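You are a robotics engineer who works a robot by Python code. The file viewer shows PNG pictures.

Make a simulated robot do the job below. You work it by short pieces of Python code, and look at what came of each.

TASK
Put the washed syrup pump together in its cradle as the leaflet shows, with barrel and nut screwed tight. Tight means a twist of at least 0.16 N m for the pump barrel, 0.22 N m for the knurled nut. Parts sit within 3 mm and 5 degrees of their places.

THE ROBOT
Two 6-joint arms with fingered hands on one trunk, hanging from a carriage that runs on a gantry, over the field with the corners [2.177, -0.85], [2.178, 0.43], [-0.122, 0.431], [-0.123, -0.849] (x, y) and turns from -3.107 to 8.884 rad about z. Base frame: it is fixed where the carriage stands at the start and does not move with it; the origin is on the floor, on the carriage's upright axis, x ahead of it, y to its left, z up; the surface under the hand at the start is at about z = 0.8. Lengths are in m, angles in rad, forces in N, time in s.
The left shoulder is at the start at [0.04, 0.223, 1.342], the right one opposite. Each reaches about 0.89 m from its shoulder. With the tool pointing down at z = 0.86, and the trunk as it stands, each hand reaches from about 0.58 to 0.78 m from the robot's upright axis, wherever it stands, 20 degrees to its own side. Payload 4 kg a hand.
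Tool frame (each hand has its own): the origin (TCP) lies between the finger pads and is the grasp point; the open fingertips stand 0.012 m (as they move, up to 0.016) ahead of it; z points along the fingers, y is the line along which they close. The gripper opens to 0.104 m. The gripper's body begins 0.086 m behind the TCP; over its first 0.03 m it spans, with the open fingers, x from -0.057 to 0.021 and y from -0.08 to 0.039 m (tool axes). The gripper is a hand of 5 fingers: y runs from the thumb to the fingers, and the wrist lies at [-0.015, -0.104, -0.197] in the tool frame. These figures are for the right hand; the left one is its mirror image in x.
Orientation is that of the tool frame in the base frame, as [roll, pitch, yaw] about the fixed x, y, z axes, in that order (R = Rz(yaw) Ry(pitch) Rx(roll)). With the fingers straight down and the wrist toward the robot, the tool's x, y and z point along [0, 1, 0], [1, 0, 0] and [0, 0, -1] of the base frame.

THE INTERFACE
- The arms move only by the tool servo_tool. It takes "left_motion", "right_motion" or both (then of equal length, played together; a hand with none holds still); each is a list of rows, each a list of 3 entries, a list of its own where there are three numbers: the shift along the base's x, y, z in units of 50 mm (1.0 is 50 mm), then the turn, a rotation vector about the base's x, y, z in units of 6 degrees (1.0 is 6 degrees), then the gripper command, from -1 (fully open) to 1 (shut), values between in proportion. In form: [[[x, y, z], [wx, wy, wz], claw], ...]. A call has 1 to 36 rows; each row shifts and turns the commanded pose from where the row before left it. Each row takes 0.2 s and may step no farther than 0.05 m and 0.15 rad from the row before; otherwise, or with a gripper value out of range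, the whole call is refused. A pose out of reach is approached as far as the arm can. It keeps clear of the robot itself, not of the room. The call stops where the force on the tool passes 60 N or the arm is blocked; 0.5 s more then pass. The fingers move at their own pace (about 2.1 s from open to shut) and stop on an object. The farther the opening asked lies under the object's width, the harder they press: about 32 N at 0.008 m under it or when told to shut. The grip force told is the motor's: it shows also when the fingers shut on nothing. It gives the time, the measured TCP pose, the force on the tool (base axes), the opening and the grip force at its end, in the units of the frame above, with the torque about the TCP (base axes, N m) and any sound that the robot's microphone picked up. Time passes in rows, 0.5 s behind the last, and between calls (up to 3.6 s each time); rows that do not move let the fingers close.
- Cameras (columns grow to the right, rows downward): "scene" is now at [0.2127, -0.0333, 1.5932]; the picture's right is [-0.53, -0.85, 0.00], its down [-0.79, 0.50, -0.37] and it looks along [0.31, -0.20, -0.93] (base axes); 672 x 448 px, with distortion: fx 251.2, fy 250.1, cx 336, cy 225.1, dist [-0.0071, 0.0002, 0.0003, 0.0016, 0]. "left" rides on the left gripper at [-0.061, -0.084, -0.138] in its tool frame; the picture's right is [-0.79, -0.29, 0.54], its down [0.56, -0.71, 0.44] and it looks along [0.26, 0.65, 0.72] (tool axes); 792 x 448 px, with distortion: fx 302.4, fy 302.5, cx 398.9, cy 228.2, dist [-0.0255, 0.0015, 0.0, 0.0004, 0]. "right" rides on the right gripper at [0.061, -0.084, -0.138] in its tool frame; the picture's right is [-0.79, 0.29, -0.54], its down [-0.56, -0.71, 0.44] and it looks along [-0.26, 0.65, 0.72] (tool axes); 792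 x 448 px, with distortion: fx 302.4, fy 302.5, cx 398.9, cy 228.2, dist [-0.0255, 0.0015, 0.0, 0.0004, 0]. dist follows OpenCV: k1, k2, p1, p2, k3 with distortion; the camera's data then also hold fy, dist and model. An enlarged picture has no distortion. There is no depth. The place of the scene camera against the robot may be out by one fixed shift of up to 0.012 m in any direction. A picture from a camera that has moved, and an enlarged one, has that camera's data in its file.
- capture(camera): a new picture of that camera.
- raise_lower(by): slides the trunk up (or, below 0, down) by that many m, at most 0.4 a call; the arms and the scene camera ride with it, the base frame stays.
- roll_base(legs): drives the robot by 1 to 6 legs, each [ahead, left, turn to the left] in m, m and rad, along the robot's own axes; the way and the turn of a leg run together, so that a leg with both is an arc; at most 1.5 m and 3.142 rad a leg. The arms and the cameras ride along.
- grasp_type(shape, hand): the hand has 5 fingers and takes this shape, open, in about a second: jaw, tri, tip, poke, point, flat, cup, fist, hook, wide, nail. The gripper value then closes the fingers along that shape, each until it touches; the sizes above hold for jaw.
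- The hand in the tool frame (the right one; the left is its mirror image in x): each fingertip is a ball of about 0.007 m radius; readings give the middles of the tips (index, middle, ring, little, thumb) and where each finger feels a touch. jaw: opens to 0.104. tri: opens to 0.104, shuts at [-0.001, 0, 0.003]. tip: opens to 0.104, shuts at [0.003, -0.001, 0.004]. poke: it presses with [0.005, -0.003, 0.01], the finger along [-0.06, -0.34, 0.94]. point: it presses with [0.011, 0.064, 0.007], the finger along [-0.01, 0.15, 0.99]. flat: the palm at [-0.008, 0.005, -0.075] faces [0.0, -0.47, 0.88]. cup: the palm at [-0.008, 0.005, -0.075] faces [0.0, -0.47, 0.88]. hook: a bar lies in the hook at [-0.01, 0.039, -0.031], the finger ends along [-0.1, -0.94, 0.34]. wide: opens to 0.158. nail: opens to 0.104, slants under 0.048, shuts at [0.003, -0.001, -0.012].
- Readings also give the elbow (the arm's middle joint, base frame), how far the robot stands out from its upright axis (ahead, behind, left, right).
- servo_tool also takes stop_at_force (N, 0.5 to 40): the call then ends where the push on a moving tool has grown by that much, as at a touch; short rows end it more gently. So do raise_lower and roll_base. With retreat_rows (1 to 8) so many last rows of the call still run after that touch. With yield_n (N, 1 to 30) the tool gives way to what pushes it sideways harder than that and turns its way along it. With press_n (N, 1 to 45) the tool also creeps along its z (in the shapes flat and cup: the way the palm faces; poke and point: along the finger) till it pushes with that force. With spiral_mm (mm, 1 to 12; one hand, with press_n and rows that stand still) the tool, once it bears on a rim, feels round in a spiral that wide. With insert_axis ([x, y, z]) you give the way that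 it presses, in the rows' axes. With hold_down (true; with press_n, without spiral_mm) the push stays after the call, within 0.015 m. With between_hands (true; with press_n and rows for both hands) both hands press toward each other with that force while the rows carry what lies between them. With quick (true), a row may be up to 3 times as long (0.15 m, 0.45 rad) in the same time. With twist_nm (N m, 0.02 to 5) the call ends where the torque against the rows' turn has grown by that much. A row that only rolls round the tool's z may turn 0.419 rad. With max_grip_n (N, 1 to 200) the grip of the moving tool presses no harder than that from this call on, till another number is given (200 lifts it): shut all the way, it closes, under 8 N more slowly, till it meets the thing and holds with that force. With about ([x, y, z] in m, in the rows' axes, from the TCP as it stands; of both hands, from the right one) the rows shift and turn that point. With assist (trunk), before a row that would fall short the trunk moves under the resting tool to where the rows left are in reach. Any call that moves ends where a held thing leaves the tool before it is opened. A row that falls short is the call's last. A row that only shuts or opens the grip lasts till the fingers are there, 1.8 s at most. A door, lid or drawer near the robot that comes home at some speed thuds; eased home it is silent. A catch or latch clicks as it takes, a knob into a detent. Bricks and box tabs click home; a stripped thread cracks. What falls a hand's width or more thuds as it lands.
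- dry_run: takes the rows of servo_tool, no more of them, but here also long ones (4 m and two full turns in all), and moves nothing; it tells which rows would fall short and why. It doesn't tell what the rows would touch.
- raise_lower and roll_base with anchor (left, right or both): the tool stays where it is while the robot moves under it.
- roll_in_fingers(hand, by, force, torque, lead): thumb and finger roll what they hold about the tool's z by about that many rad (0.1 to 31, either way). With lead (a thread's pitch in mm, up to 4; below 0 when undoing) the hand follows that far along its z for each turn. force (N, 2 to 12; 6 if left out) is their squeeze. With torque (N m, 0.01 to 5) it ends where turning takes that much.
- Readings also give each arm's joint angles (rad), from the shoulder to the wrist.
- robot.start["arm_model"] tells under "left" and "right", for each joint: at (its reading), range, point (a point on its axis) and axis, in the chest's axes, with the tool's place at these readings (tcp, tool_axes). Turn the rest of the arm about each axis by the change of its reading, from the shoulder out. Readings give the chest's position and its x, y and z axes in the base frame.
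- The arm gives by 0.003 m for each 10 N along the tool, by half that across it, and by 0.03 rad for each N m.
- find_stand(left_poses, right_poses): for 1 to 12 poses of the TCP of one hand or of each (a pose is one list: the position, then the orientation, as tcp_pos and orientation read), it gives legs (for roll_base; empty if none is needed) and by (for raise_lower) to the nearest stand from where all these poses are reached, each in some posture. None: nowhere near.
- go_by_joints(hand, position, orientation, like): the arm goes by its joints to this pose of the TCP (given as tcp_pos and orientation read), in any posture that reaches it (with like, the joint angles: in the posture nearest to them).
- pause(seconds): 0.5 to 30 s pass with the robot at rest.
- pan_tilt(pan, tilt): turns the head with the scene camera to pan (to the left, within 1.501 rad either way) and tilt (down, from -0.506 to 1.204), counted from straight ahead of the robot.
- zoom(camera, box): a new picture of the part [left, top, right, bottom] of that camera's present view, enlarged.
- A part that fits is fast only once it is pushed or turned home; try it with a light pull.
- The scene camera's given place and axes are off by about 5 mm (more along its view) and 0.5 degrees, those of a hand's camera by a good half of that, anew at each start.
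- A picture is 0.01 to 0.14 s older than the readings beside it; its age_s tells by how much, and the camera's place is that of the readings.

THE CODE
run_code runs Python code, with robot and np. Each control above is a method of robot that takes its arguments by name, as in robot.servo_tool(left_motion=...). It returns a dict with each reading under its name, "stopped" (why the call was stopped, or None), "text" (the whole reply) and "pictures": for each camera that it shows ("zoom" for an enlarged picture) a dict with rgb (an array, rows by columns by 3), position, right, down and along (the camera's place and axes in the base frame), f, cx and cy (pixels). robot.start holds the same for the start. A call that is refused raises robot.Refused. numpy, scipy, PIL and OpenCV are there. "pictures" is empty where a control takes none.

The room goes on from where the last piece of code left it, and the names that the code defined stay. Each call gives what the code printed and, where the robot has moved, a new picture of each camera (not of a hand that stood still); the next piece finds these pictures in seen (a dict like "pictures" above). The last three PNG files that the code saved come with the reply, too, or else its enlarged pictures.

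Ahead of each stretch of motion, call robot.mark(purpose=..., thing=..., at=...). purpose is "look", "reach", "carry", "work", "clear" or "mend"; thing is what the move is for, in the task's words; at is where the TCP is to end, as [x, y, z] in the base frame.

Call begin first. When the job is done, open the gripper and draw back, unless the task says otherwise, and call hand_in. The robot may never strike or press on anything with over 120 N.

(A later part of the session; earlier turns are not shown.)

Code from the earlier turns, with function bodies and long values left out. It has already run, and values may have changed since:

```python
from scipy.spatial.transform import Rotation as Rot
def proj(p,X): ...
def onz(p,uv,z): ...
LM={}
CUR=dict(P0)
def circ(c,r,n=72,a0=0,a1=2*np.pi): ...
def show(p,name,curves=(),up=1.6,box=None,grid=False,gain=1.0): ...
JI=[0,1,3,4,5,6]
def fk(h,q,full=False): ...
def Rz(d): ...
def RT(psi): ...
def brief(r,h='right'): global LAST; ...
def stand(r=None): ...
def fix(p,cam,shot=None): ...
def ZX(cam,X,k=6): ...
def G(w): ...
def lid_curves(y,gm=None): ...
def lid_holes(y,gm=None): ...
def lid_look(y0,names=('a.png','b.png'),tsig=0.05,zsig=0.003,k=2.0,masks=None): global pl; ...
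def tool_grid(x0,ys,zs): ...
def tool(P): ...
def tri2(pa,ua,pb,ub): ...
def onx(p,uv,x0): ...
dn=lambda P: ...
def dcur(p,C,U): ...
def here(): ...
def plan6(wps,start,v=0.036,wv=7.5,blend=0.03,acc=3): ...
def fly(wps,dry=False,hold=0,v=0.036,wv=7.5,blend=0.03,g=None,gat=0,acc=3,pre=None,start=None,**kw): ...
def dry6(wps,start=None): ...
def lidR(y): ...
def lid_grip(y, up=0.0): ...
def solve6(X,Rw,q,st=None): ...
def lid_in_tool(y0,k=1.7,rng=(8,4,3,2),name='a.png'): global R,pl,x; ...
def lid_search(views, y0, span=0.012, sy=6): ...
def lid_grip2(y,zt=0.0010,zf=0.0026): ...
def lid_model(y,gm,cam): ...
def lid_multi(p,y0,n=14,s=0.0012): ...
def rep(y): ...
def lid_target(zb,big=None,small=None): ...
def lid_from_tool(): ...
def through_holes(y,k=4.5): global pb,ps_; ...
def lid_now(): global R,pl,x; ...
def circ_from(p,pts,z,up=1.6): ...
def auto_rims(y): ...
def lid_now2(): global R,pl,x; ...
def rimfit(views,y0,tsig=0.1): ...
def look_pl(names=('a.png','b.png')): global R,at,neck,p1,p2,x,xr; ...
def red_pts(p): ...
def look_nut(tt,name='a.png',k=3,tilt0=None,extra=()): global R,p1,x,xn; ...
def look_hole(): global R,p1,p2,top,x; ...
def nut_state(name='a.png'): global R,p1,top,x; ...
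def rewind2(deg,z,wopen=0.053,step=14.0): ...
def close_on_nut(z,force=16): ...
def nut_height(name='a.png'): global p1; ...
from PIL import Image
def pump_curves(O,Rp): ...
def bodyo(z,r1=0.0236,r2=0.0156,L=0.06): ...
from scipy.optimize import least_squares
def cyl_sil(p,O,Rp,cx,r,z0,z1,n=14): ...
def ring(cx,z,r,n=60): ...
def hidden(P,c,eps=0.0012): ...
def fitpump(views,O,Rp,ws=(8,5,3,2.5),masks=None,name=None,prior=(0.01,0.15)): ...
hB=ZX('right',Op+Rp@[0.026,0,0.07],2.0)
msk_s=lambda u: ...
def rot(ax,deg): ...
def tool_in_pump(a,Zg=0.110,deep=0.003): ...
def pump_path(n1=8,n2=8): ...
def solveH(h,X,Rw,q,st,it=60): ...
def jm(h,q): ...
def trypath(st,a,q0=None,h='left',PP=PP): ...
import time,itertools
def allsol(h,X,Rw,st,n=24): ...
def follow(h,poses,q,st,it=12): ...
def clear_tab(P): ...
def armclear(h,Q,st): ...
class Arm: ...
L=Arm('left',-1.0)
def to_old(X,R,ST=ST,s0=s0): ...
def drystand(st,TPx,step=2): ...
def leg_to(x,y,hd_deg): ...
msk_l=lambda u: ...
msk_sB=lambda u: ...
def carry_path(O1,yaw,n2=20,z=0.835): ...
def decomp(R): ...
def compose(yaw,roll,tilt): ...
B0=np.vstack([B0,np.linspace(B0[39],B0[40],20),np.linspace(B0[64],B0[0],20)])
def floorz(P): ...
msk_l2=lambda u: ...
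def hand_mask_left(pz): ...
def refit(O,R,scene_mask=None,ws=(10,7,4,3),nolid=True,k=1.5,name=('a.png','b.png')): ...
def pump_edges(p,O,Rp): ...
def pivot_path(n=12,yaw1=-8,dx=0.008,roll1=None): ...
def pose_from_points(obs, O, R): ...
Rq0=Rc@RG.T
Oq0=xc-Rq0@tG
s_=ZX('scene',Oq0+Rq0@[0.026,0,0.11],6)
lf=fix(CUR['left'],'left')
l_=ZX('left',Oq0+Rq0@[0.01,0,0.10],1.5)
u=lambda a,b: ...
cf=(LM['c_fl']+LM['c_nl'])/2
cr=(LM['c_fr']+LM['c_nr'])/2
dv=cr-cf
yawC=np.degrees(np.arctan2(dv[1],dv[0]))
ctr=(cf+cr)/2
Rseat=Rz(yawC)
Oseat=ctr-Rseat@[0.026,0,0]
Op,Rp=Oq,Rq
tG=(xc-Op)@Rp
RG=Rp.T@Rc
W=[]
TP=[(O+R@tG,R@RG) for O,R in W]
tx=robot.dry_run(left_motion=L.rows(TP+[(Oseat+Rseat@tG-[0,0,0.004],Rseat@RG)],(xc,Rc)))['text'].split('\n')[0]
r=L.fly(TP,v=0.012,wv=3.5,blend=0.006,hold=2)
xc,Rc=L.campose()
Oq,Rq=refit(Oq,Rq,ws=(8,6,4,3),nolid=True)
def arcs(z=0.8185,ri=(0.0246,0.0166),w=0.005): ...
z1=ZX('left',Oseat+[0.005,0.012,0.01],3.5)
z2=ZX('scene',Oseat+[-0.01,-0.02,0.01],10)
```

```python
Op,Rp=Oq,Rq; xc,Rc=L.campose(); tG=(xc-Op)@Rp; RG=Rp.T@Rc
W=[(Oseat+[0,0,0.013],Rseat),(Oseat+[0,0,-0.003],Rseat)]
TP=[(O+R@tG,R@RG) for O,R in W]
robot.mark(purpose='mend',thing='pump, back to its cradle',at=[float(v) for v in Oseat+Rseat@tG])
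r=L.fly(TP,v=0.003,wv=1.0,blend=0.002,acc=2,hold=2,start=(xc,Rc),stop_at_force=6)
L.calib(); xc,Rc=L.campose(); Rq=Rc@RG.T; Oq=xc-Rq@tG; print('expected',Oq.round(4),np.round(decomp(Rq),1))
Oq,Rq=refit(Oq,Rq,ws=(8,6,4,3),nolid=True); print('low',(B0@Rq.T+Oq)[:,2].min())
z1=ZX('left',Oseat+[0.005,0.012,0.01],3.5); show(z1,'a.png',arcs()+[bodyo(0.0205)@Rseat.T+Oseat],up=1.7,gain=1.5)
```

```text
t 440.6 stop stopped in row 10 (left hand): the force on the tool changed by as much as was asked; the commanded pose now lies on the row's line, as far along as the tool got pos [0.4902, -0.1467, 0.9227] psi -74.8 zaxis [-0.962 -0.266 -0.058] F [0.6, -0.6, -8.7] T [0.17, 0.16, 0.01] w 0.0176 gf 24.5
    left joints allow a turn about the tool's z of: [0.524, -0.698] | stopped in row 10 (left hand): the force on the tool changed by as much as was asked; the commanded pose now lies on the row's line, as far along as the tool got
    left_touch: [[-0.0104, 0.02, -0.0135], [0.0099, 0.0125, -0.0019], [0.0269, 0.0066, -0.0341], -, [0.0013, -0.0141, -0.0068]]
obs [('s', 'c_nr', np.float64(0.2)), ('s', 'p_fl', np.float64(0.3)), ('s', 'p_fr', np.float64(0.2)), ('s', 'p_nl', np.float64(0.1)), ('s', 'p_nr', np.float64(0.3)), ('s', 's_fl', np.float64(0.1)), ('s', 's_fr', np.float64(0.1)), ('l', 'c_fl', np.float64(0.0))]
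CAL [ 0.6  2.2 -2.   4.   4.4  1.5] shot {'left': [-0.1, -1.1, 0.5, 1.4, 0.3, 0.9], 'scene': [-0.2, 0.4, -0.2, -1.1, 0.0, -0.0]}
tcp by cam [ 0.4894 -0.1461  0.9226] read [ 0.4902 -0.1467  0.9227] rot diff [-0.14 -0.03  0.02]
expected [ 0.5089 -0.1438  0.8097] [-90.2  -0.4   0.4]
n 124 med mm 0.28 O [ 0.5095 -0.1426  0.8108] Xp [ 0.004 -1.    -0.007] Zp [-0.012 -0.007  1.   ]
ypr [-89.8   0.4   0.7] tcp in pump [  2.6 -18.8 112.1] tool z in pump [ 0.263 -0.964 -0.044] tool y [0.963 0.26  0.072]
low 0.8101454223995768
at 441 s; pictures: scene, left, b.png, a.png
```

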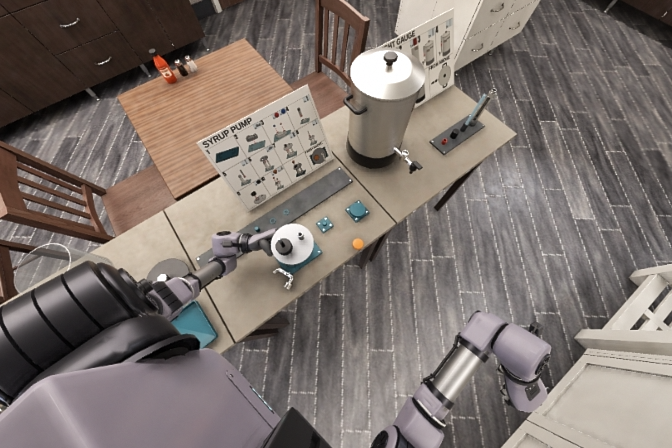

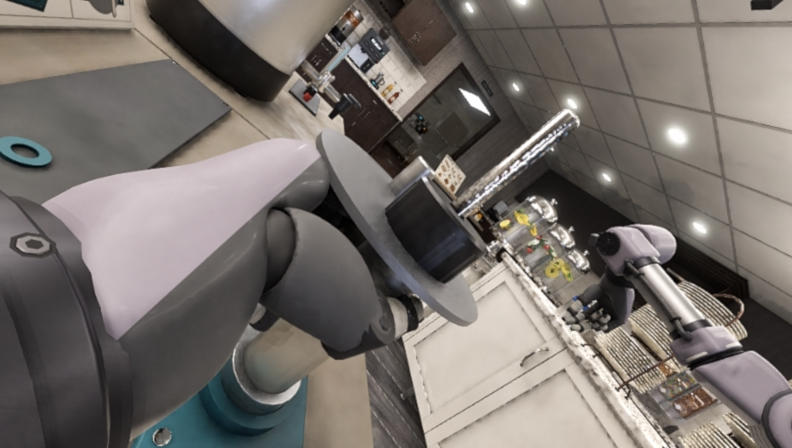

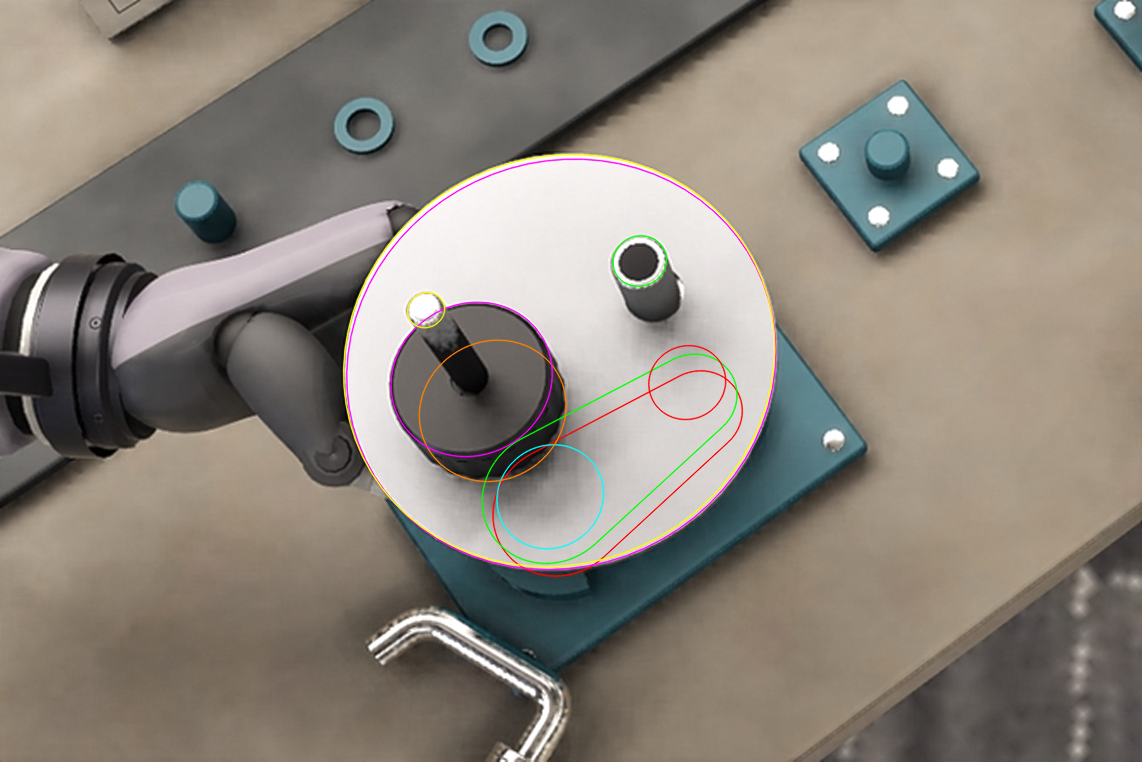

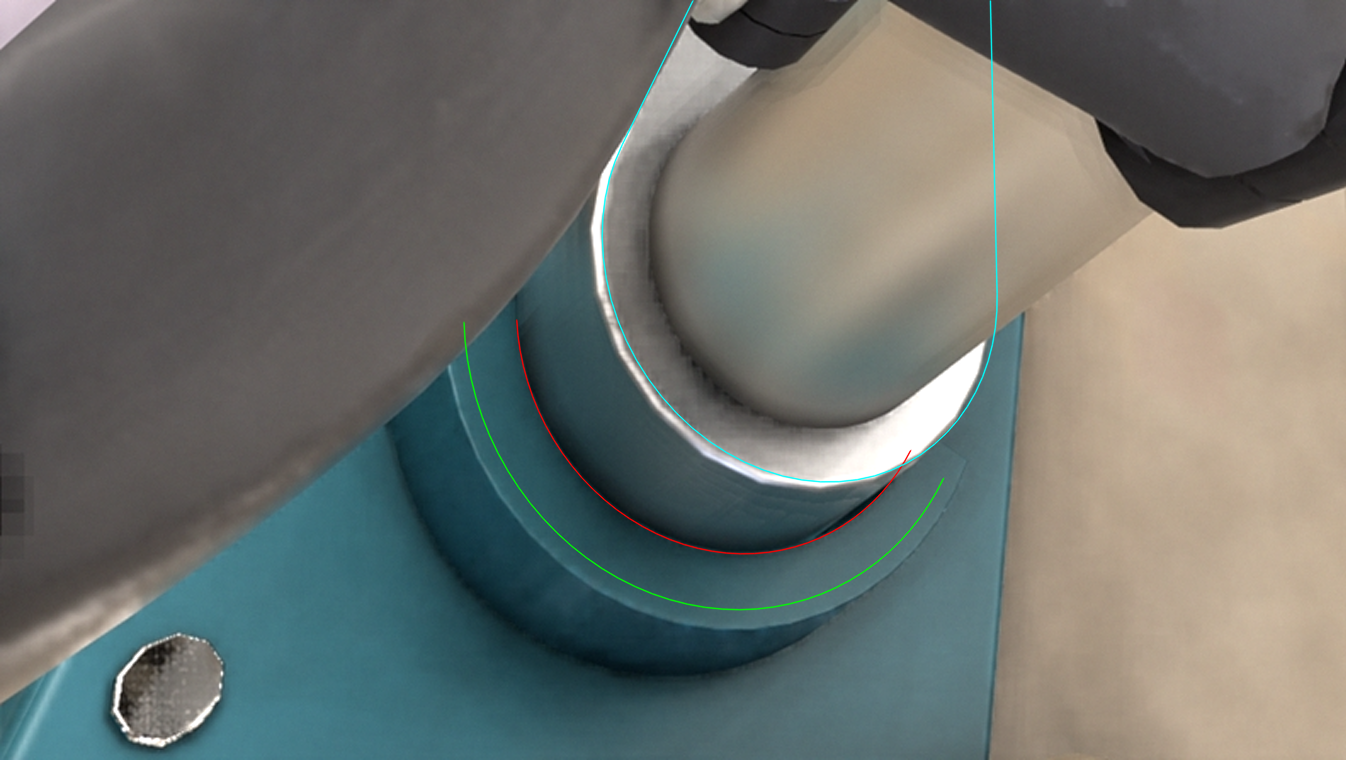

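```python
st=stand(); qn=np.array(LAST['left_joint angles']); xc,Rc=L.here(); zt=Rc[:,2].copy(); zh=zt.copy(); zh[2]=0; zh/=np.linalg.norm(zh)
p1=xc+[0,0,-0.009]; 
for W in ([(p1-0.065*zh,Rc),(p1-0.11*zh,Rc),(p1-0.11*zh+[0,0.02,0.1],Rc)],[(p1-0.065*zh,Rc),(p1-0.075*zh+[0,0.07,0.0],Rc),(p1-0.06*zh+[0,0.1,0.15],Rc)]):
    P,fr=plan6(W,(p1,Rc),0.02,5,0.01); Q=follow('left',P,qn,st,30); print(len(Q)-1,len(P),Q[:,3].min().round(2),robot.dry_run(left_motion=L.rows(P,(xc,Rc)))['text'].split('\n')[0][:100])
p0=robot.start['pictures']['scene']; Image.fromarray(p0['rgb'][130:290,260:460]).resize((1000,800),Image.LANCZOS).save('a.png')
sp1=ZX('scene',np.array([0.465,-0.085,0.815]),10); show(sp1,'b.png',up=1.7)
```

```text
6 14 0.32 left hand would fall short: row 7 (row 7: joint 3 at its end (1 is at the shoulder); short by 0.008 
18 18 0.47 every row is in reach
at 441 s; pictures: scene, a.png, b.png
```

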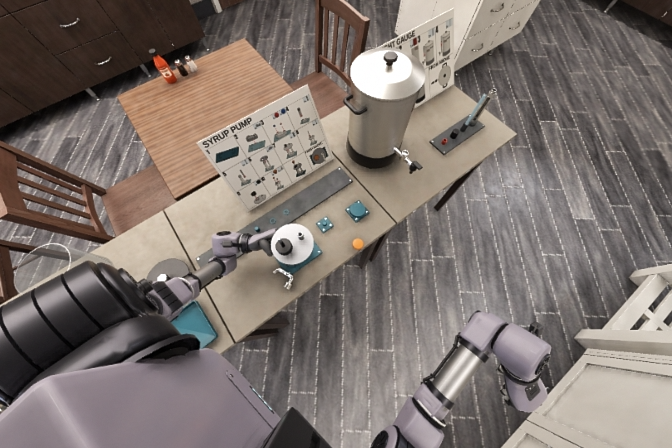

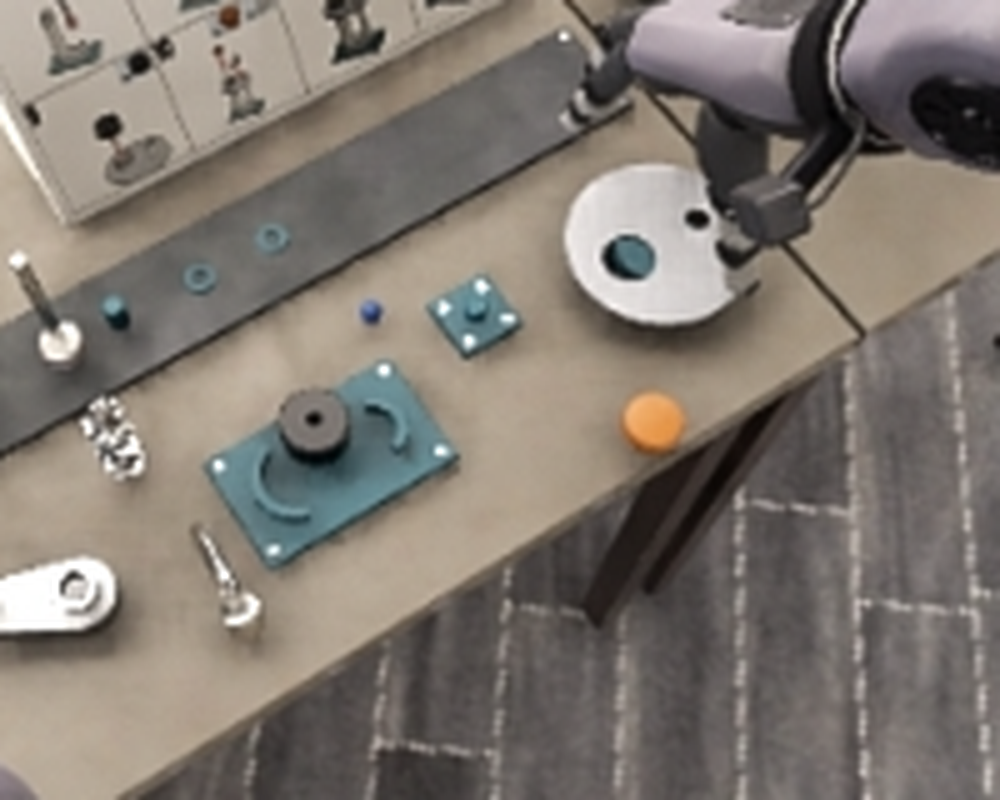

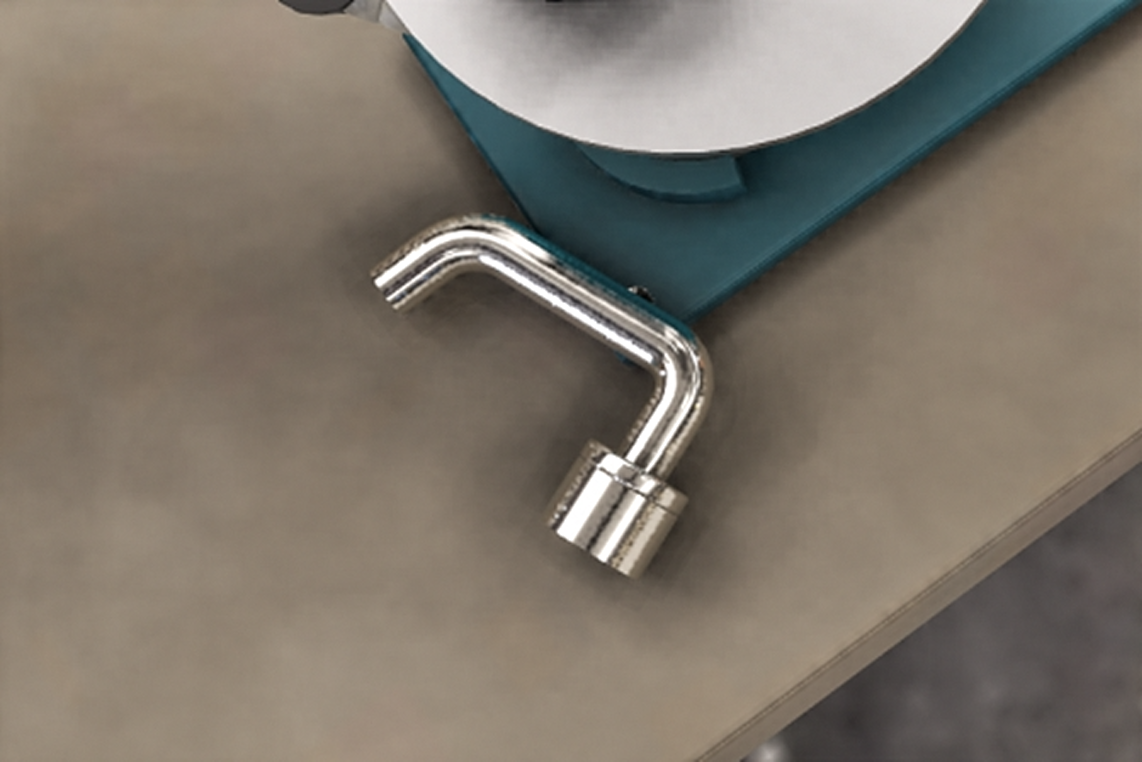

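```python
robot.mark(purpose='clear',thing='pump barrel',at=[float(v) for v in p1-0.065*zh])
g0=L.g; g1=G(0.05); S=lambda d:(np.array(d,float)/0.05).round(5).tolist(); Z3=[0,0,0]
rows=[[S([0,0,-0.0015]),Z3,g0],[S([0,0,-0.001]),Z3,g1],[S(-0.0015*zh+[0,0,-0.002]),Z3,g1],[S(-0.003*zh+[0,0,-0.002]),Z3,g1],[S(-0.004*zh+[0,0,-0.002]),Z3,g1]]
r=L.run(rows); print(r['left_fingertips'])
L.calib(); Oq,Rq=refit(Oseat,Rseat,ws=(8,6,4,3),nolid=False); print('low',(B0@Rq.T+Oq)[:,2].min())
```

```text
t 442.1 stop None pos [0.4997, -0.1427, 0.9141] psi -74.8 zaxis [-0.962 -0.266 -0.057] F [-0.4, -0.2, -0.1] T [-0.01, 0.02, -0.01] w 0.049 gf 0.1
    left joints allow a turn about the tool's z of: [0.349, -0.698]
[[-0.0085, 0.0341, 0.0035], [0.0094, 0.0342, 0.0029], [0.0257, -0.0071, -0.0583], [0.0424, -0.0092, -0.0637], [0.0007, -0.0329, 0.0019]]
obs [('s', 'c_nr', np.float64(0.2)), ('s', 'p_fl', np.float64(0.3)), ('s', 'p_fr', np.float64(0.2)), ('s', 'p_nl', np.float64(0.2)), ('s', 'p_nr', np.float64(0.3)), ('s', 's_fl', np.float64(0.1)), ('s', 's_fr', np.float64(0.1)), ('l', 'c_fl', np.float64(0.0))]
CAL [ 0.6  2.3 -2.   4.1  4.3  1.4] shot {'left': [0.1, 0.1, 0.0, -0.1, 0.2, -0.2], 'scene': [-0.3, 0.4, -0.1, -1.0, -0.1, -0.1]}
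tcp by cam [ 0.4981 -0.1437  0.9132] read [ 0.4997 -0.1427  0.9141] rot diff [0.09 0.09 0.09]
n 297 med mm 0.22 O [ 0.5088 -0.1437  0.809 ] Xp [-0.021 -1.    -0.002] Zp [-0.001 -0.002  1.   ]
ypr [-91.2   0.1   0. ] tcp in pump [  0.  -10.6 104.2] tool z in pump [ 0.287 -0.956 -0.055] tool y [0.957 0.284 0.067]
low 0.8088310440330978
at 442 s; pictures: scene, left, a.png, b.png
```

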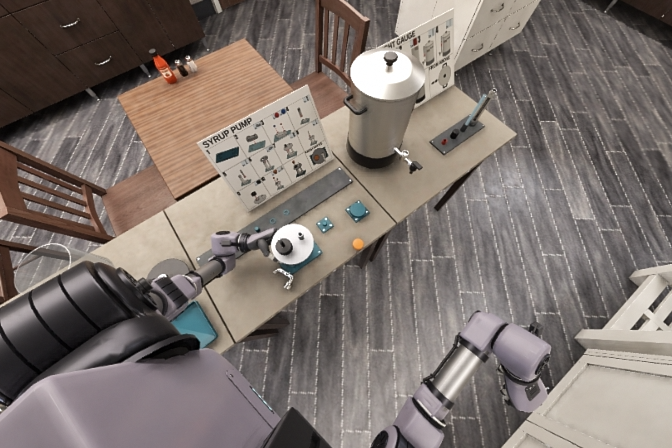

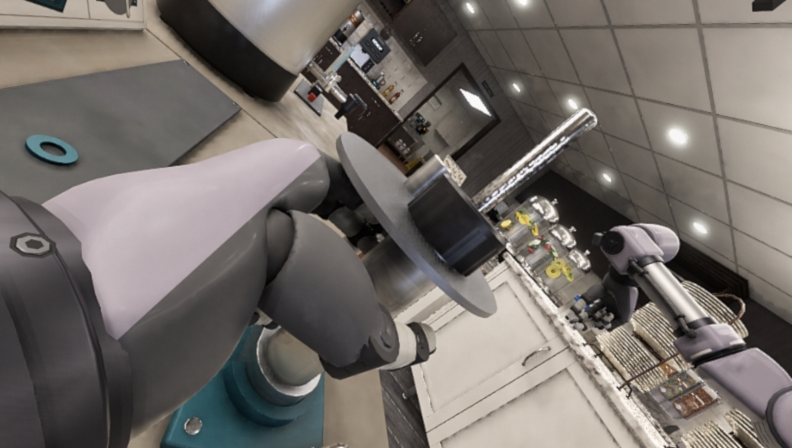

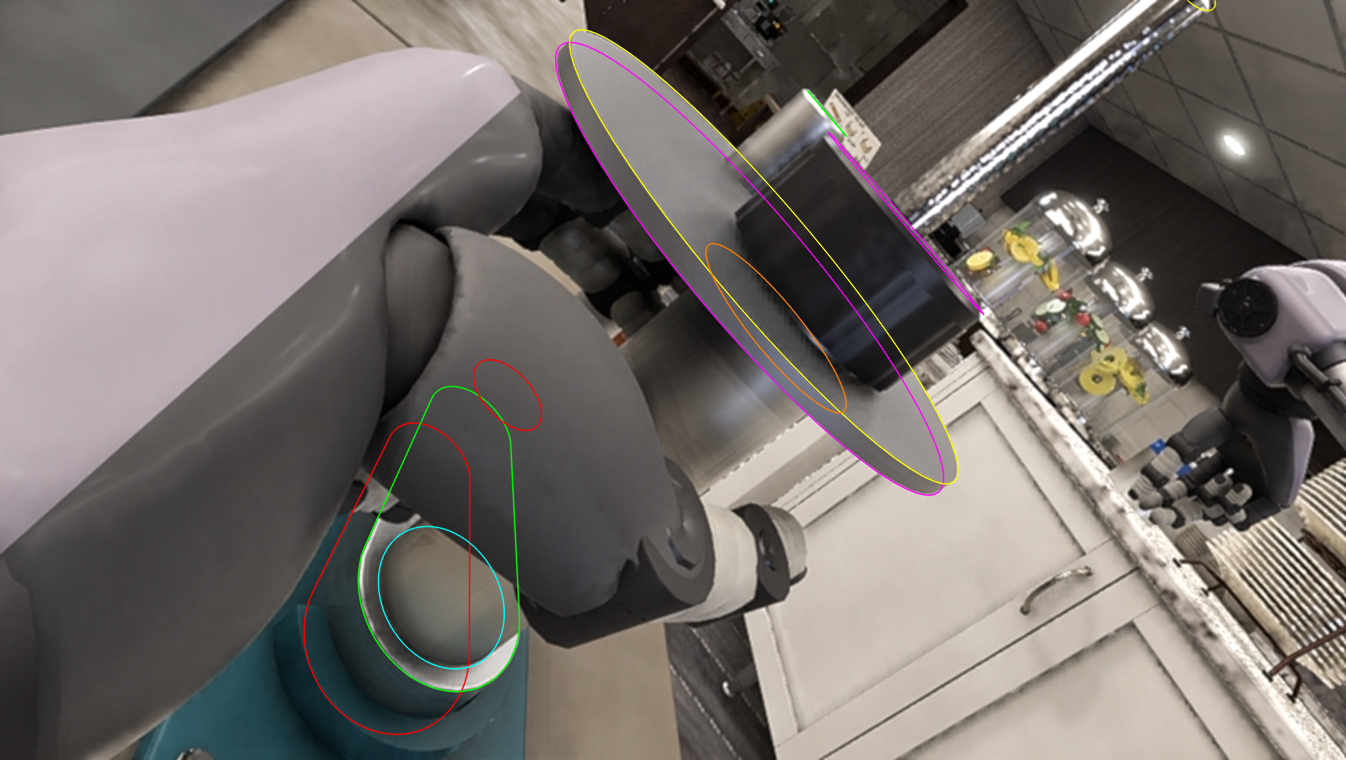

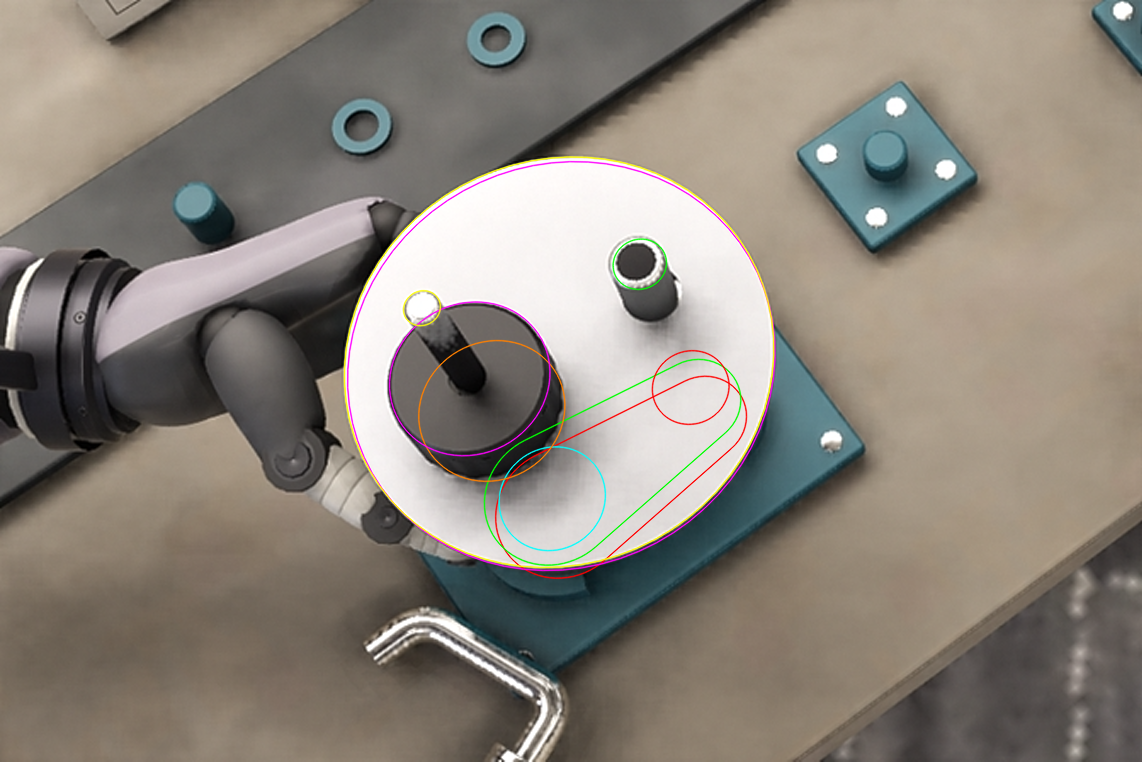

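```python
u7=lambda a,b:np.array([(a+.5)/1.7-.5,(b+.5)/1.7-.5])
pts=dict(m1=(547,521),m2=(635,578),t1=(592,439),t2=(689,497),v0=(648,467),v1=(684,385),h0=(655,343),h1=(505,247),tip=(388,290),o1=(440,247))
SPP={k:onz(sp1,u7(*v),0.8157) for k,v in pts.items()}
mouth=(SPP['m1']+SPP['m2'])/2; top=(SPP['t1']+SPP['t2'])/2; uu=top-mouth; print('socket len',np.linalg.norm(uu),'dia',np.linalg.norm(SPP['m1']-SPP['m2']),np.linalg.norm(SPP['t1']-SPP['t2']))
uu=SPP['v1']-mouth; uu/=np.linalg.norm(uu); ff=np.array([-uu[1],uu[0],0]); print('mouth',mouth,'u az',np.degrees(np.arctan2(uu[1],uu[0])))
for k,v in SPP.items(): print(k,(np.array([(v-mouth)@ff,(v-mouth)@uu])*1000).round(1))
```

```text
socket len 0.018590409272087934 dia 0.02189979466443961 0.02375895806368888
mouth [ 0.4338 -0.0697  0.8157] u az -63.66723586684135
m1 [10.9  0.8]
m2 [-10.9  -0.8]
t1 [11.3 19.1]
t2 [-12.5  18. ]
v0 [-1.9 19.4]
v1 [-0.  37.1]
h0 [ 9.8 41.8]
h1 [47.9 44.9]
tip [65.  26.2]
o1 [60.  38.8]
at 442 s; pictures: none, as the robot has not moved
```

```python
def frame(y,z): y=np.array(y,float); z=np.array(z,float); return np.stack([np.cross(y,z),y,z],1)
fa=np.radians(30.5); Xpk=np.array([0.4385,-0.078,0.817]); Rpk=frame([np.cos(fa),np.sin(fa),0],[0,0,-1])
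Xfin=np.array([0.508,-0.2073,0.972]); Rfin=frame([-1,0,0],[0,1,0])
qR=np.array(LAST['right_joint angles']); t0=time.time(); out=[]
seedsA=[np.array(s) for s in([0.3,0.3,0,1.2,1.9,-1.3,-0.2],[0.3,0.3,0,1.2,-1.9,-1.3,0.2],[0.3,0.3,0,1.2,1.9,-1.3,2.5],[0.3,0.3,0,1.2,-1.9,-1.3,-2.5],[0.3,0.3,0,1.2,1.9,-1.3,-2.5],[0.3,0.3,0,1.2,-1.9,-1.3,2.5],[0.2,0.2,0,1.0,-1.2,1.4,2.4],[0.2,0.2,0,1.0,1.2,1.4,-2.4],[0.2,0.2,0,1.0,1.2,1.4,0],[0.2,0.2,0,1.0,-1.2,1.4,0])]
def sols(h,X,R,st):
    S=[]
    for s in seedsA:
        q,e=solveH(h,X,R,s,st,40)
        if e<5e-4 and not any(np.abs(q-u).max()<0.05 for u in S): S.append(q)
    return S
for st in([0.05,-0.35,1.44,15],[0.05,-0.35,1.44,40],[0.1,-0.45,1.44,50],[0.05,-0.35,1.3,35],[0.0,-0.3,1.2,35],[0.1,-0.5,1.25,55],[0.05,-0.2,1.3,25]):
    print(st); print('  pick',[s[JI].round(2).tolist() for s in sols('right',Xpk,Rpk,st)]); print('  fin ',[s[JI].round(2).tolist() for s in sols('right',Xfin,Rfin,st)])
print(time.time()-t0)
```

```text
[0.05, -0.35, 1.44, 15]
  pick []
  fin  [[0.7, -0.05, 0.46, 1.39, -1.87, 2.71]]
[0.05, -0.35, 1.44, 40]
  pick [[0.01, -0.29, 1.37, 2.66, 0.77, -2.82]]
  fin  [[0.13, 0.39, 1.25, 1.95, -1.64, 2.97], [0.17, 0.31, 0.8, -1.32, 1.74, -0.57]]
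[0.1, -0.45, 1.44, 50]
  pick [[0.15, -0.35, 1.21, 2.41, 0.82, -2.49]]
  fin  [[0.04, 0.25, 1.0, -1.25, 1.51, -0.51]]
[0.05, -0.35, 1.3, 35]
  pick []
  fin  [[0.12, 0.45, 1.71, 2.03, -1.54, -2.89], [0.16, 0.32, 1.31, -1.26, 1.69, -0.1]]
[0.0, -0.3, 1.2, 35]
  pick []
  fin  [[0.21, 0.75, 1.76, 2.32, -1.47, -2.79], [0.24, 0.53, 1.41, -1.04, 1.69, 0.1]]
[0.1, -0.5, 1.25, 55]
  pick []
  fin  [[-0.05, 0.62, 2.04, 2.02, -1.01, -2.75], [-0.02, 0.42, 1.65, -1.17, 1.23, 0.06]]
[0.05, -0.2, 1.3, 25]
  pick []
  fin  [[0.12, 0.6, 1.63, 2.21, -1.75, -2.97], [0.15, 0.44, 1.24, -1.18, 1.92, -0.15]]
3.170396089553833
at 442 s; pictures: none, as the robot has not moved
```

```python
def RPT(psi,tau): return RT(psi)@rot([0,1,0],-tau)
print(RPT(180,90).round(2),Rfin.round(2))
def spout_way(n=5):
    K=[(Xpk,30.5,0),((0.425,-0.055,0.90),30.5,0),((0.40,-0.09,1.01),45,15),((0.41,-0.21,1.03),105,60),((0.49,-0.225,1.02),165,88),((0.508,-0.2073,1.005),180,90),(Xfin,180,90)]
    P=[]
    for (a,p0_,t0_),(b,p1_,t1_) in zip(K[:-1],K[1:]):
        m=max(2,int(abs(p1_-p0_)/7))
        for s in np.linspace(0,1,m+1)[1:]: P.append((np.array(a)*(1-s)+np.array(b)*s,RPT(p0_+(p1_-p0_)*s,t0_+(t1_-t0_)*s)))
    return P
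SW=spout_way(); print(len(SW)); t0=time.time(); res=[]
for hd in(25,35,45,55,65,75):
  for x in(-0.1,0.0,0.1):
    for y in(-0.55,-0.45,-0.35,-0.25,-0.15):
      for z in(1.44,1.32,1.2):
        st=[x,y,z,hd]; sh=np.array([x,y,z])+Rz(hd)@[0.04,-0.223,0]
        if max(np.linalg.norm(X+R@[-0.015,-0.104,-0.197]-sh) for X,R in((Xpk,Rpk),(Xfin,Rfin)))>0.72: continue
        for seed in([0.3,0,0,1.3,0,-1.3,0],[0.1,0,0,1.3,2.6,0.9,-2.7],[0.1,0,0,1.3,-2.6,0.9,2.7]):
            q,e=solveH('right',Xpk,Rpk,np.array(seed),st,40)
            if e>5e-4: continue
            Q=follow('right',SW,q,st); res.append((len(Q)-1,round(min(jm('right',q) for q in Q),2),round(np.abs(Q[:,5]).min(),2),st,Q[0][JI].round(2).tolist(),Q[-1][JI].round(2).tolist()))
print(time.time()-t0)
for r in sorted(res,key=lambda r:(-r[0],-r[1]))[:25]: print(r[0],float(r[1]),float(r[2]),r[3:])
```

```text
[[-0. -1.  0.]
 [-0.  0.  1.]
 [-1.  0. -0.]] [[ 0. -1.  0.]
 [ 0.  0.  1.]
 [-1.  0.  0.]]
24
21.659674167633057
22 0.02 0.06 ([-0.1, -0.55, 1.2, 65], [0.61, -0.08, 1.24, -0.45, -1.32, 0.62], [-1.13, 2.16, 1.48, 1.02, 1.42, -1.1])
19 0.08 0.25 ([0.0, -0.45, 1.44, 75], [0.06, -0.02, 1.22, -0.61, -0.88, 1.07], [-0.78, 1.08, 1.65, -2.77, -0.76, 2.09])
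18 0.23 0.42 ([-0.1, -0.45, 1.44, 75], [0.17, 0.16, 1.07, -0.39, -0.8, 1.0], [-0.75, 1.17, 1.49, -2.63, -0.78, 2.17])
18 0.14 0.24 ([-0.1, -0.55, 1.32, 65], [0.57, -0.07, 0.9, -0.51, -0.98, 0.8], [-0.23, 1.03, 1.98, 2.05, -0.24, -2.55])
18 0.05 0.38 ([-0.1, -0.35, 1.44, 65], [0.04, 0.1, 1.25, -0.37, -0.79, 0.82], [-0.74, 1.19, 1.5, -2.81, -0.86, 2.28])
17 0.1 0.38 ([-0.1, -0.25, 1.44, 55], [-0.05, 0.07, 1.38, -0.28, -0.76, 0.6], [-0.82, 1.26, 1.58, -2.76, -0.82, 2.26])
17 0.08 0.1 ([0.0, -0.55, 1.44, 75], [0.39, -0.06, 0.76, -0.72, -0.79, 1.21], [-0.53, 0.48, 2.06, 0.86, -0.1, -1.89])
17 0.06 0.42 ([-0.1, -0.45, 1.44, 55], [0.52, -0.12, 0.55, -0.72, -0.58, 0.97], [-0.23, 0.66, 1.84, 1.85, -0.47, -2.69])
16 0.26 0.03 ([-0.1, -0.45, 1.44, 65], [0.34, 0.01, 0.86, -0.53, -0.71, 0.92], [-0.55, 0.73, 2.02, 1.09, -0.03, -1.87])
16 0.03 0.34 ([-0.1, -0.15, 1.44, 45], [-0.12, 0.08, 1.48, -0.13, -0.74, 0.36], [-0.87, 1.34, 1.6, -2.73, -0.82, 2.29])
15 0.23 0.39 ([-0.1, -0.55, 1.32, 75], [0.41, 0.11, 1.15, -0.36, -1.1, 0.85], [-0.58, 1.0, 2.07, -0.69, -0.39, 0.26])
15 0.15 0.12 ([-0.1, -0.35, 1.44, 55], [0.19, -0.05, 1.09, -0.46, -0.72, 0.68], [-0.61, 0.67, 2.11, 0.87, -0.12, -1.7])
15 0.0 0.43 ([0.0, -0.35, 1.44, 75], [-0.22, 0.04, 1.5, -0.54, -0.88, 1.06], [-1.15, 0.89, 1.97, -1.91, -0.67, 1.29])
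14 0.4 0.31 ([-0.1, -0.55, 1.44, 75], [0.56, 0.1, 0.45, -0.61, -0.61, 1.18], [-0.38, 0.39, 1.88, -0.37, -0.31, -0.55])
14 0.09 0.15 ([-0.1, -0.25, 1.44, 45], [0.09, -0.08, 1.25, -0.33, -0.72, 0.42], [-0.67, 0.7, 2.17, 0.83, -0.15, -1.62])
14 0.09 0.54 ([-0.1, -0.45, 1.32, 65], [0.27, 0.01, 1.38, -0.38, -1.12, 0.68], [-0.53, 0.69, 2.32, -0.16, -0.54, -0.53])
13 0.11 0.14 ([-0.1, -0.15, 1.44, 35], [0.02, -0.07, 1.36, -0.15, -0.74, 0.14], [-0.72, 0.8, 2.19, 0.84, -0.14, -1.54])
13 0.01 1.28 ([-0.1, -0.55, 1.2, 75], [0.47, 0.14, 1.46, -0.3, -1.44, 0.71], [-0.08, 0.67, 2.5, 0.02, -1.28, -0.57])
12 0.08 0.72 ([-0.1, -0.35, 1.44, 75], [-0.13, 0.26, 1.38, -0.3, -0.83, 1.03], [-1.07, 0.86, 2.07, -1.21, -0.73, 0.89])
12 0.06 0.97 ([-0.1, -0.45, 1.32, 75], [0.11, 0.22, 1.55, -0.25, -1.2, 0.84], [-0.72, 0.84, 2.43, -0.51, -0.97, 0.1])
11 0.05 0.37 ([0.0, -0.25, 1.44, 65], [-0.35, 0.0, 1.61, -0.51, -0.78, 0.88], [-1.08, 0.23, 2.23, -1.21, -0.37, 0.35])
11 0.04 0.68 ([-0.1, -0.25, 1.44, 65], [-0.22, 0.23, 1.49, -0.26, -0.77, 0.86], [-1.11, 0.91, 2.12, -1.13, -0.69, 0.89])
11 0.01 1.12 ([-0.1, -0.35, 1.32, 55], [0.15, -0.07, 1.55, -0.35, -1.12, 0.48], [-0.25, 0.01, 2.5, -0.08, -1.17, -1.08])
10 0.09 1.47 ([-0.1, -0.45, 1.2, 65], [0.36, 0.01, 1.66, -0.34, -1.47, 0.54], [0.35, -0.13, 2.42, -0.41, -1.74, -1.05])
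10 0.01 0.57 ([0.0, -0.25, 1.44, 75], [-0.49, 0.13, 1.67, -0.52, -0.8, 1.15], [-1.14, 0.16, 2.28, -1.14, -0.57, 0.45])
at 442 s; pictures: none, as the robot has not moved
```

```python
t0=time.time(); res=[]
Xup=np.array([0.415,-0.05,0.93]); Xpf=Xfin+[0,0,0.04]
for hd in(25,35,45,55,65):
  for x in(-0.1,-0.03,0.04,0.11):
    for y in(-0.5,-0.42,-0.34,-0.26,-0.18,-0.1):
      for z in(1.44,1.38,1.32):
        st=[x,y,z,hd]; sh=np.array([x,y,z])+Rz(hd)@[0.04,-0.223,0]
        if max(np.linalg.norm(X+R@[-0.015,-0.104,-0.197]-sh) for X,R in((Xpk,Rpk),(Xfin,Rfin)))>0.72: continue
        q,e=solveH('right',Xpk,Rpk,np.array([0.3,0,0,1.3,-0.3,-1.0,0.5]),st,40)
        if e>5e-4: continue
        q1,e1=solveH('right',Xup,Rpk,q,st,30)
        q2,e2=solveH('right',Xfin,Rfin,np.array([0.3,0.2,0,1.0,1.7,-1.6,2.7]),st,40)
        if e1>5e-4 or e2>5e-4: continue
        q3,e3=solveH('right',Xpf,Rfin,q2,st,30)
        if e3>5e-4: continue
        res.append((round(min(jm('right',u) for u in(q,q1,q2,q3)),2),st,q[JI].round(2).tolist(),q2[JI].round(2).tolist(),q3[JI].round(2).tolist()))
print(time.time()-t0)
for r in sorted(res,key=lambda r:-r[0])[:14]: print(float(r[0]),r[1:])
```

```text
12.413226127624512
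0.2 ([-0.03, -0.42, 1.44, 65], [0.14, -0.09, 1.13, -0.62, -0.8, 0.92], [-0.02, 0.75, 1.01, 2.45, -1.5, 2.72], [-0.13, 0.85, 1.2, 2.56, -1.39, 2.78])
0.16 ([-0.1, -0.26, 1.38, 55], [-0.06, 0.07, 1.6, -0.24, -0.96, 0.53], [0.11, 0.89, 0.82, 2.44, -1.84, 2.77], [-0.03, 1.0, 1.01, 2.61, -1.73, 2.83])
0.16 ([-0.03, -0.26, 1.44, 55], [-0.15, -0.08, 1.48, -0.46, -0.76, 0.63], [-0.07, 0.8, 0.95, 2.43, -1.73, 2.66], [-0.2, 0.91, 1.15, 2.58, -1.62, 2.71])
0.13 ([-0.03, -0.18, 1.44, 55], [-0.33, 0.04, 1.63, -0.35, -0.73, 0.65], [-0.14, 0.87, 0.81, 2.49, -1.87, 2.54], [-0.32, 1.0, 1.04, 2.68, -1.75, 2.57])
0.13 ([-0.1, -0.42, 1.38, 65], [0.2, 0.04, 1.28, -0.39, -0.96, 0.75], [0.11, 0.86, 0.9, 2.48, -1.6, 2.82], [0.0, 0.96, 1.08, 2.61, -1.5, 2.87])
0.11 ([-0.03, -0.34, 1.44, 65], [-0.08, -0.03, 1.39, -0.52, -0.82, 0.86], [-0.2, 0.85, 1.01, 2.6, -1.57, 2.61], [-0.33, 0.97, 1.19, 2.76, -1.46, 2.62])
0.1 ([-0.03, -0.5, 1.44, 65], [0.39, -0.12, 0.74, -0.75, -0.72, 1.09], [0.19, 0.63, 0.9, 2.26, -1.48, 2.79], [0.09, 0.71, 1.14, 2.35, -1.37, 2.9])
0.1 ([-0.03, -0.42, 1.38, 65], [0.1, -0.11, 1.39, -0.54, -0.99, 0.77], [-0.17, 0.91, 1.28, 2.62, -1.34, 2.79], [-0.26, 1.03, 1.41, 2.76, -1.25, 2.79])
0.08 ([-0.03, -0.34, 1.44, 55], [0.04, -0.16, 1.25, -0.59, -0.75, 0.71], [0.07, 0.7, 0.98, 2.3, -1.64, 2.76], [-0.04, 0.79, 1.19, 2.42, -1.54, 2.84])
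0.07 ([-0.03, -0.1, 1.38, 45], [-0.4, 0.07, 1.9, -0.15, -0.89, 0.36], [-0.13, 0.97, 0.97, 2.52, -1.94, 2.68], [-0.26, 1.1, 1.13, 2.7, -1.84, 2.69])
0.06 ([-0.03, -0.18, 1.44, 45], [-0.2, -0.1, 1.55, -0.33, -0.73, 0.38], [0.14, 0.74, 0.78, 2.21, -1.95, 2.67], [-0.01, 0.84, 1.03, 2.39, -1.83, 2.77])
0.06 ([-0.03, -0.18, 1.38, 45], [-0.23, -0.12, 1.78, -0.29, -0.92, 0.29], [-0.06, 0.89, 1.12, 2.46, -1.78, 2.8], [-0.16, 1.01, 1.27, 2.6, -1.69, 2.83])
0.06 ([0.04, -0.1, 1.44, 45], [-0.49, -0.09, 1.75, -0.32, -0.64, 0.38], [-0.26, 0.87, 1.04, 2.45, -1.85, 2.55], [-0.4, 1.0, 1.22, 2.62, -1.75, 2.56])
0.05 ([-0.1, -0.34, 1.38, 55], [0.13, -0.05, 1.38, -0.37, -0.94, 0.55], [0.24, 0.79, 0.86, 2.32, -1.75, 2.86], [0.14, 0.88, 1.06, 2.44, -1.65, 2.95])
at 442 s; pictures: none, as the robot has not moved
```

```python
p=fix(CUR['scene'],'scene')
for uv in((584,347),(520,440),(560,385)): print('cabinet foot',onz(p,np.array(uv,float),0.0).round(2),'at z .9',onz(p,np.array(uv,float),0.9).round(2))
pl=fix(CUR['left'],'left'); print('counter corner, left cam',[onz(pl,np.array(uv,float),0.92).round(2) for uv in((505,258),(600,350),(680,440))],'foot',[onz(pl,np.array(uv,float),0.1).round(2) for uv in((407,340),(425,447))])
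def psirange(h,X,st,q0,p0):
    q,e=solveH(h,X,RT(p0),np.array(q0),st,60)
    if e>1e-3: return None
    o=[]
    for s in(-1,1):
        Q=follow(h,[(X,RT(p0+s*k)) for k in range(5,200,5)],q,st,20); Q=[u for u in Q if jm(h,u)>0.04]; o.append(p0+s*5*(len(Q)-1))
    return o
for st in([-0.03,-0.42,1.44,65],[-0.03,-0.26,1.44,55],[-0.03,-0.34,1.44,60],[-0.03,-0.18,1.44,50]):
    print(st,'nut',psirange('right',[0.508,-0.144,0.968],st,[0.3,0,0,1.3,-0.3,-1.3,0.5],20),'nut hi',psirange('right',[0.508,-0.144,1.01],st,[0.3,0,0,1.3,-0.3,-1.3,0.5],20),'rod',psirange('right',[0.508,-0.144,1.085],st,[0.3,0,0,1.3,-0.3,-1.3,0.5],20),'knob',psirange('right',[0.41,-0.364,0.82],st,[0.3,0,0,1.3,-0.3,-1.0,0.5],20))
st=stand(); print('left here: nut',psirange('left',[0.508,-0.144,0.968],st,[-0.19,0.22,0,2.3,2.7,1.6,-1.5],20),psirange('left',[0.508,-0.144,0.968],st,[-0.19,0.22,0,2.0,-0.5,-1.4,1.2],0),'rod',psirange('left',[0.508,-0.144,1.085],st,[-0.19,0.22,0,2.0,-0.5,-1.4,1.2],0))
```

```text
cabinet foot [-0.76 -1.26  0.  ] at z .9 [-0.23 -0.66  0.9 ]
cabinet foot [-0.82 -0.58  0.  ] at z .9 [-0.26 -0.35  0.9 ]
cabinet foot [-0.8  -0.97  0.  ] at z .9 [-0.25 -0.53  0.9 ]
counter corner, left cam [array([-0.24, -0.78,  0.92]), array([-6.27, -2.9 ,  0.92]), array([32.32,  5.64,  0.92])] foot [array([-0.78, -1.2 ,  0.1 ]), array([-0.72, -0.59,  0.1 ])]
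[-0.03, -0.42, 1.44, 65] nut [-55, 170] nut hi [-45, 165] rod [-25, 155] knob [-95, 210]
[-0.03, -0.26, 1.44, 55] nut [-60, 165] nut hi [-45, 160] rod [-25, 160] knob [-110, 215]
[-0.03, -0.34, 1.44, 60] nut [-55, 165] nut hi [-45, 160] rod [-25, 155] knob [-100, 215]
[-0.03, -0.18, 1.44, 50] nut [-60, 160] nut hi [-50, 160] rod [-25, 40] knob [-115, 40]
left here: nut None [-195, 40] rod None
at 442 s; pictures: none, as the robot has not moved
```

```python
res=[]
for hd in(57,61,65,69):
  for x in(-0.08,-0.05,-0.02):
    for y in(-0.46,-0.41,-0.36,-0.31):
        st=[x,y,1.4435,hd]
        q,e=solveH('right',Xpk,Rpk,np.array([0.1,0,0,1.3,-0.5,-0.8,0.8]),st,40); q1,e1=solveH('right',Xup,Rpk,q,st,30)
        q2,e2=solveH('right',Xfin,Rfin,np.array([0.0,0.7,0,1.0,2.4,-1.6,2.7]),st,40); q3,e3=solveH('right',Xpf,Rfin,q2,st,30)
        q4,e4=solveH('right',Xfin+[0,-0.07,0.0],Rfin,q2,st,30)
        if max(e,e1,e2,e3)<5e-4: res.append((round(min(jm('right',u) for u in(q,q1,q2,q3)),2),round(min(q[3],q2[3]),2),round(jm('right',q4),2) if e4<5e-4 else -1,st,q1,q3))
for r in sorted(res,key=lambda r:-r[0])[:8]: print([float(v) for v in r[:3]],r[3])
r=sorted(res,key=lambda r:-r[0])[0]; st=r[3]; H=Rz(st[3])
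for s in np.linspace(0,1,11):
    q=r[4]*(1-s)+r[5]*s; x,R,P,A=fk('right',q,True); R=H@R; W=P@H.T+st[:3]
    print('%.1f'%s,(H@x+st[:3]).round(3),'z',R[:,2].round(2),'y',R[:,1].round(2),'wrist',W[4].round(2),'elbow',W[2].round(2))
```

```text
[0.25, 0.61, 0.21] [-0.08, -0.41, 1.4435, 69]
[0.24, 0.86, 0.32] [-0.05, -0.41, 1.4435, 65]
[0.24, 0.84, 0.28] [-0.05, -0.46, 1.4435, 69]
[0.23, 0.85, 0.18] [-0.05, -0.31, 1.4435, 61]
[0.23, 0.56, 0.2] [-0.08, -0.41, 1.4435, 65]
[0.23, 0.51, 0.27] [-0.08, -0.46, 1.4435, 69]
[0.23, 1.03, 0.22] [-0.02, -0.46, 1.4435, 69]
[0.22, 0.86, 0.27] [-0.05, -0.36, 1.4435, 61]
0.0 [ 0.415 -0.05   0.93 ] z [-0.  0. -1.] y [ 0.86  0.51 -0.  ] wrist [ 0.33 -0.12  1.13] elbow [ 0.17 -0.38  1.11]
0.1 [ 0.401 -0.071  0.879] z [-0.29  0.08 -0.95] y [ 0.9   0.35 -0.24] wrist [ 0.37 -0.14  1.09] elbow [ 0.2  -0.4   1.11]
0.2 [ 0.387 -0.096  0.843] z [-0.52  0.18 -0.83] y [ 0.85  0.16 -0.5 ] wrist [ 0.4  -0.16  1.06] elbow [ 0.22 -0.42  1.11]
0.3 [ 0.376 -0.121  0.823] z [-0.68  0.3  -0.67] y [ 0.69 -0.04 -0.72] wrist [ 0.43 -0.19  1.03] elbow [ 0.25 -0.44  1.11]
0.4 [ 0.371 -0.145  0.817] z [-0.74  0.46 -0.49] y [ 0.43 -0.23 -0.87] wrist [ 0.46 -0.22  1.  ] elbow [ 0.27 -0.45  1.12]
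0.5 [ 0.372 -0.165  0.825] z [-0.72  0.61 -0.33] y [ 0.11 -0.36 -0.93] wrist [ 0.49 -0.26  0.99] elbow [ 0.3  -0.47  1.13]
0.6 [ 0.382 -0.18   0.843] z [-0.62  0.76 -0.2 ] y [-0.23 -0.42 -0.88] wrist [ 0.52 -0.29  0.98] elbow [ 0.32 -0.48  1.15]
0.7 [ 0.4   -0.19   0.871] z [-0.48  0.87 -0.11] y [-0.55 -0.4  -0.73] wrist [ 0.54 -0.33  0.98] elbow [ 0.34 -0.5   1.17]
0.8 [ 0.428 -0.197  0.909] z [-0.31  0.95 -0.06] y [-0.8  -0.29 -0.52] wrist [ 0.57 -0.36  0.99] elbow [ 0.36 -0.51  1.18]
0.9 [ 0.464 -0.202  0.956] z [-0.15  0.99 -0.03] y [-0.95 -0.15 -0.27] wrist [ 0.59 -0.38  1.  ] elbow [ 0.38 -0.52  1.21]
1.0 [ 0.508 -0.207  1.012] z [-0.  1. -0.] y [-1. -0.  0.] wrist [ 0.61 -0.4   1.03] elbow [ 0.4  -0.53  1.23]
at 442 s; pictures: none, as the robot has not moved
```

```python
xc,Rc=L.here(); p2=xc-0.058*zh+[0,0,-0.002]
robot.mark(purpose='clear',thing='pump barrel',at=[float(v) for v in p2])
r=L.fly([(p2,Rc)],v=0.008,stop_at_force=2.5)
L.calib(); Oq,Rq=refit(Oseat,Rseat,ws=(8,6,4,3),nolid=False); print(r['left_joint angles'])
```

```text
t 445.4 stop None pos [0.5563, -0.1285, 0.9114] psi -74.8 zaxis [-0.962 -0.266 -0.057] F [0.6, -0.8, -0.1] T [-0.03, -0.02, 0.01] w 0.0501 gf 0.1
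    left joints allow a turn about the tool's z of: [0.0, -0.698]
obs [('s', 'c_nr', np.float64(0.2)), ('s', 'p_fl', np.float64(0.4)), ('s', 'p_fr', np.float64(0.2)), ('s', 'p_nl', np.float64(0.1)), ('s', 'p_nr', np.float64(0.3)), ('s', 's_fr', np.float64(0.1)), ('s', 's_nl', np.float64(0.0)), ('l', 'c_fl', np.float64(0.0))]
CAL [ 0.6  2.3 -1.8  4.1  4.4  1.4] shot {'left': [0.7, -0.7, 0.6, 1.5, 1.2, -0.3], 'scene': [-0.1, 0.2, -0.3, -1.2, -0.1, 0.1]}
tcp by cam [ 0.5549 -0.1285  0.9115] read [ 0.5563 -0.1285  0.9114] rot diff [0.02 0.04 0.06]
n 344 med mm 0.25 O [ 0.5087 -0.1439  0.8087] Xp [-0.021 -1.    -0.   ] Zp [-0. -0.  1.]
ypr [-91.2   0.    0. ] tcp in pump [-16.4  45.9 102.8] tool z in pump [ 0.287 -0.956 -0.057] tool y [0.957 0.284 0.067]
[-0.145, 0.487, 0.0, 0.475, -0.693, 1.665, 2.04]
at 445 s; pictures: scene, left, a.png, b.png
```

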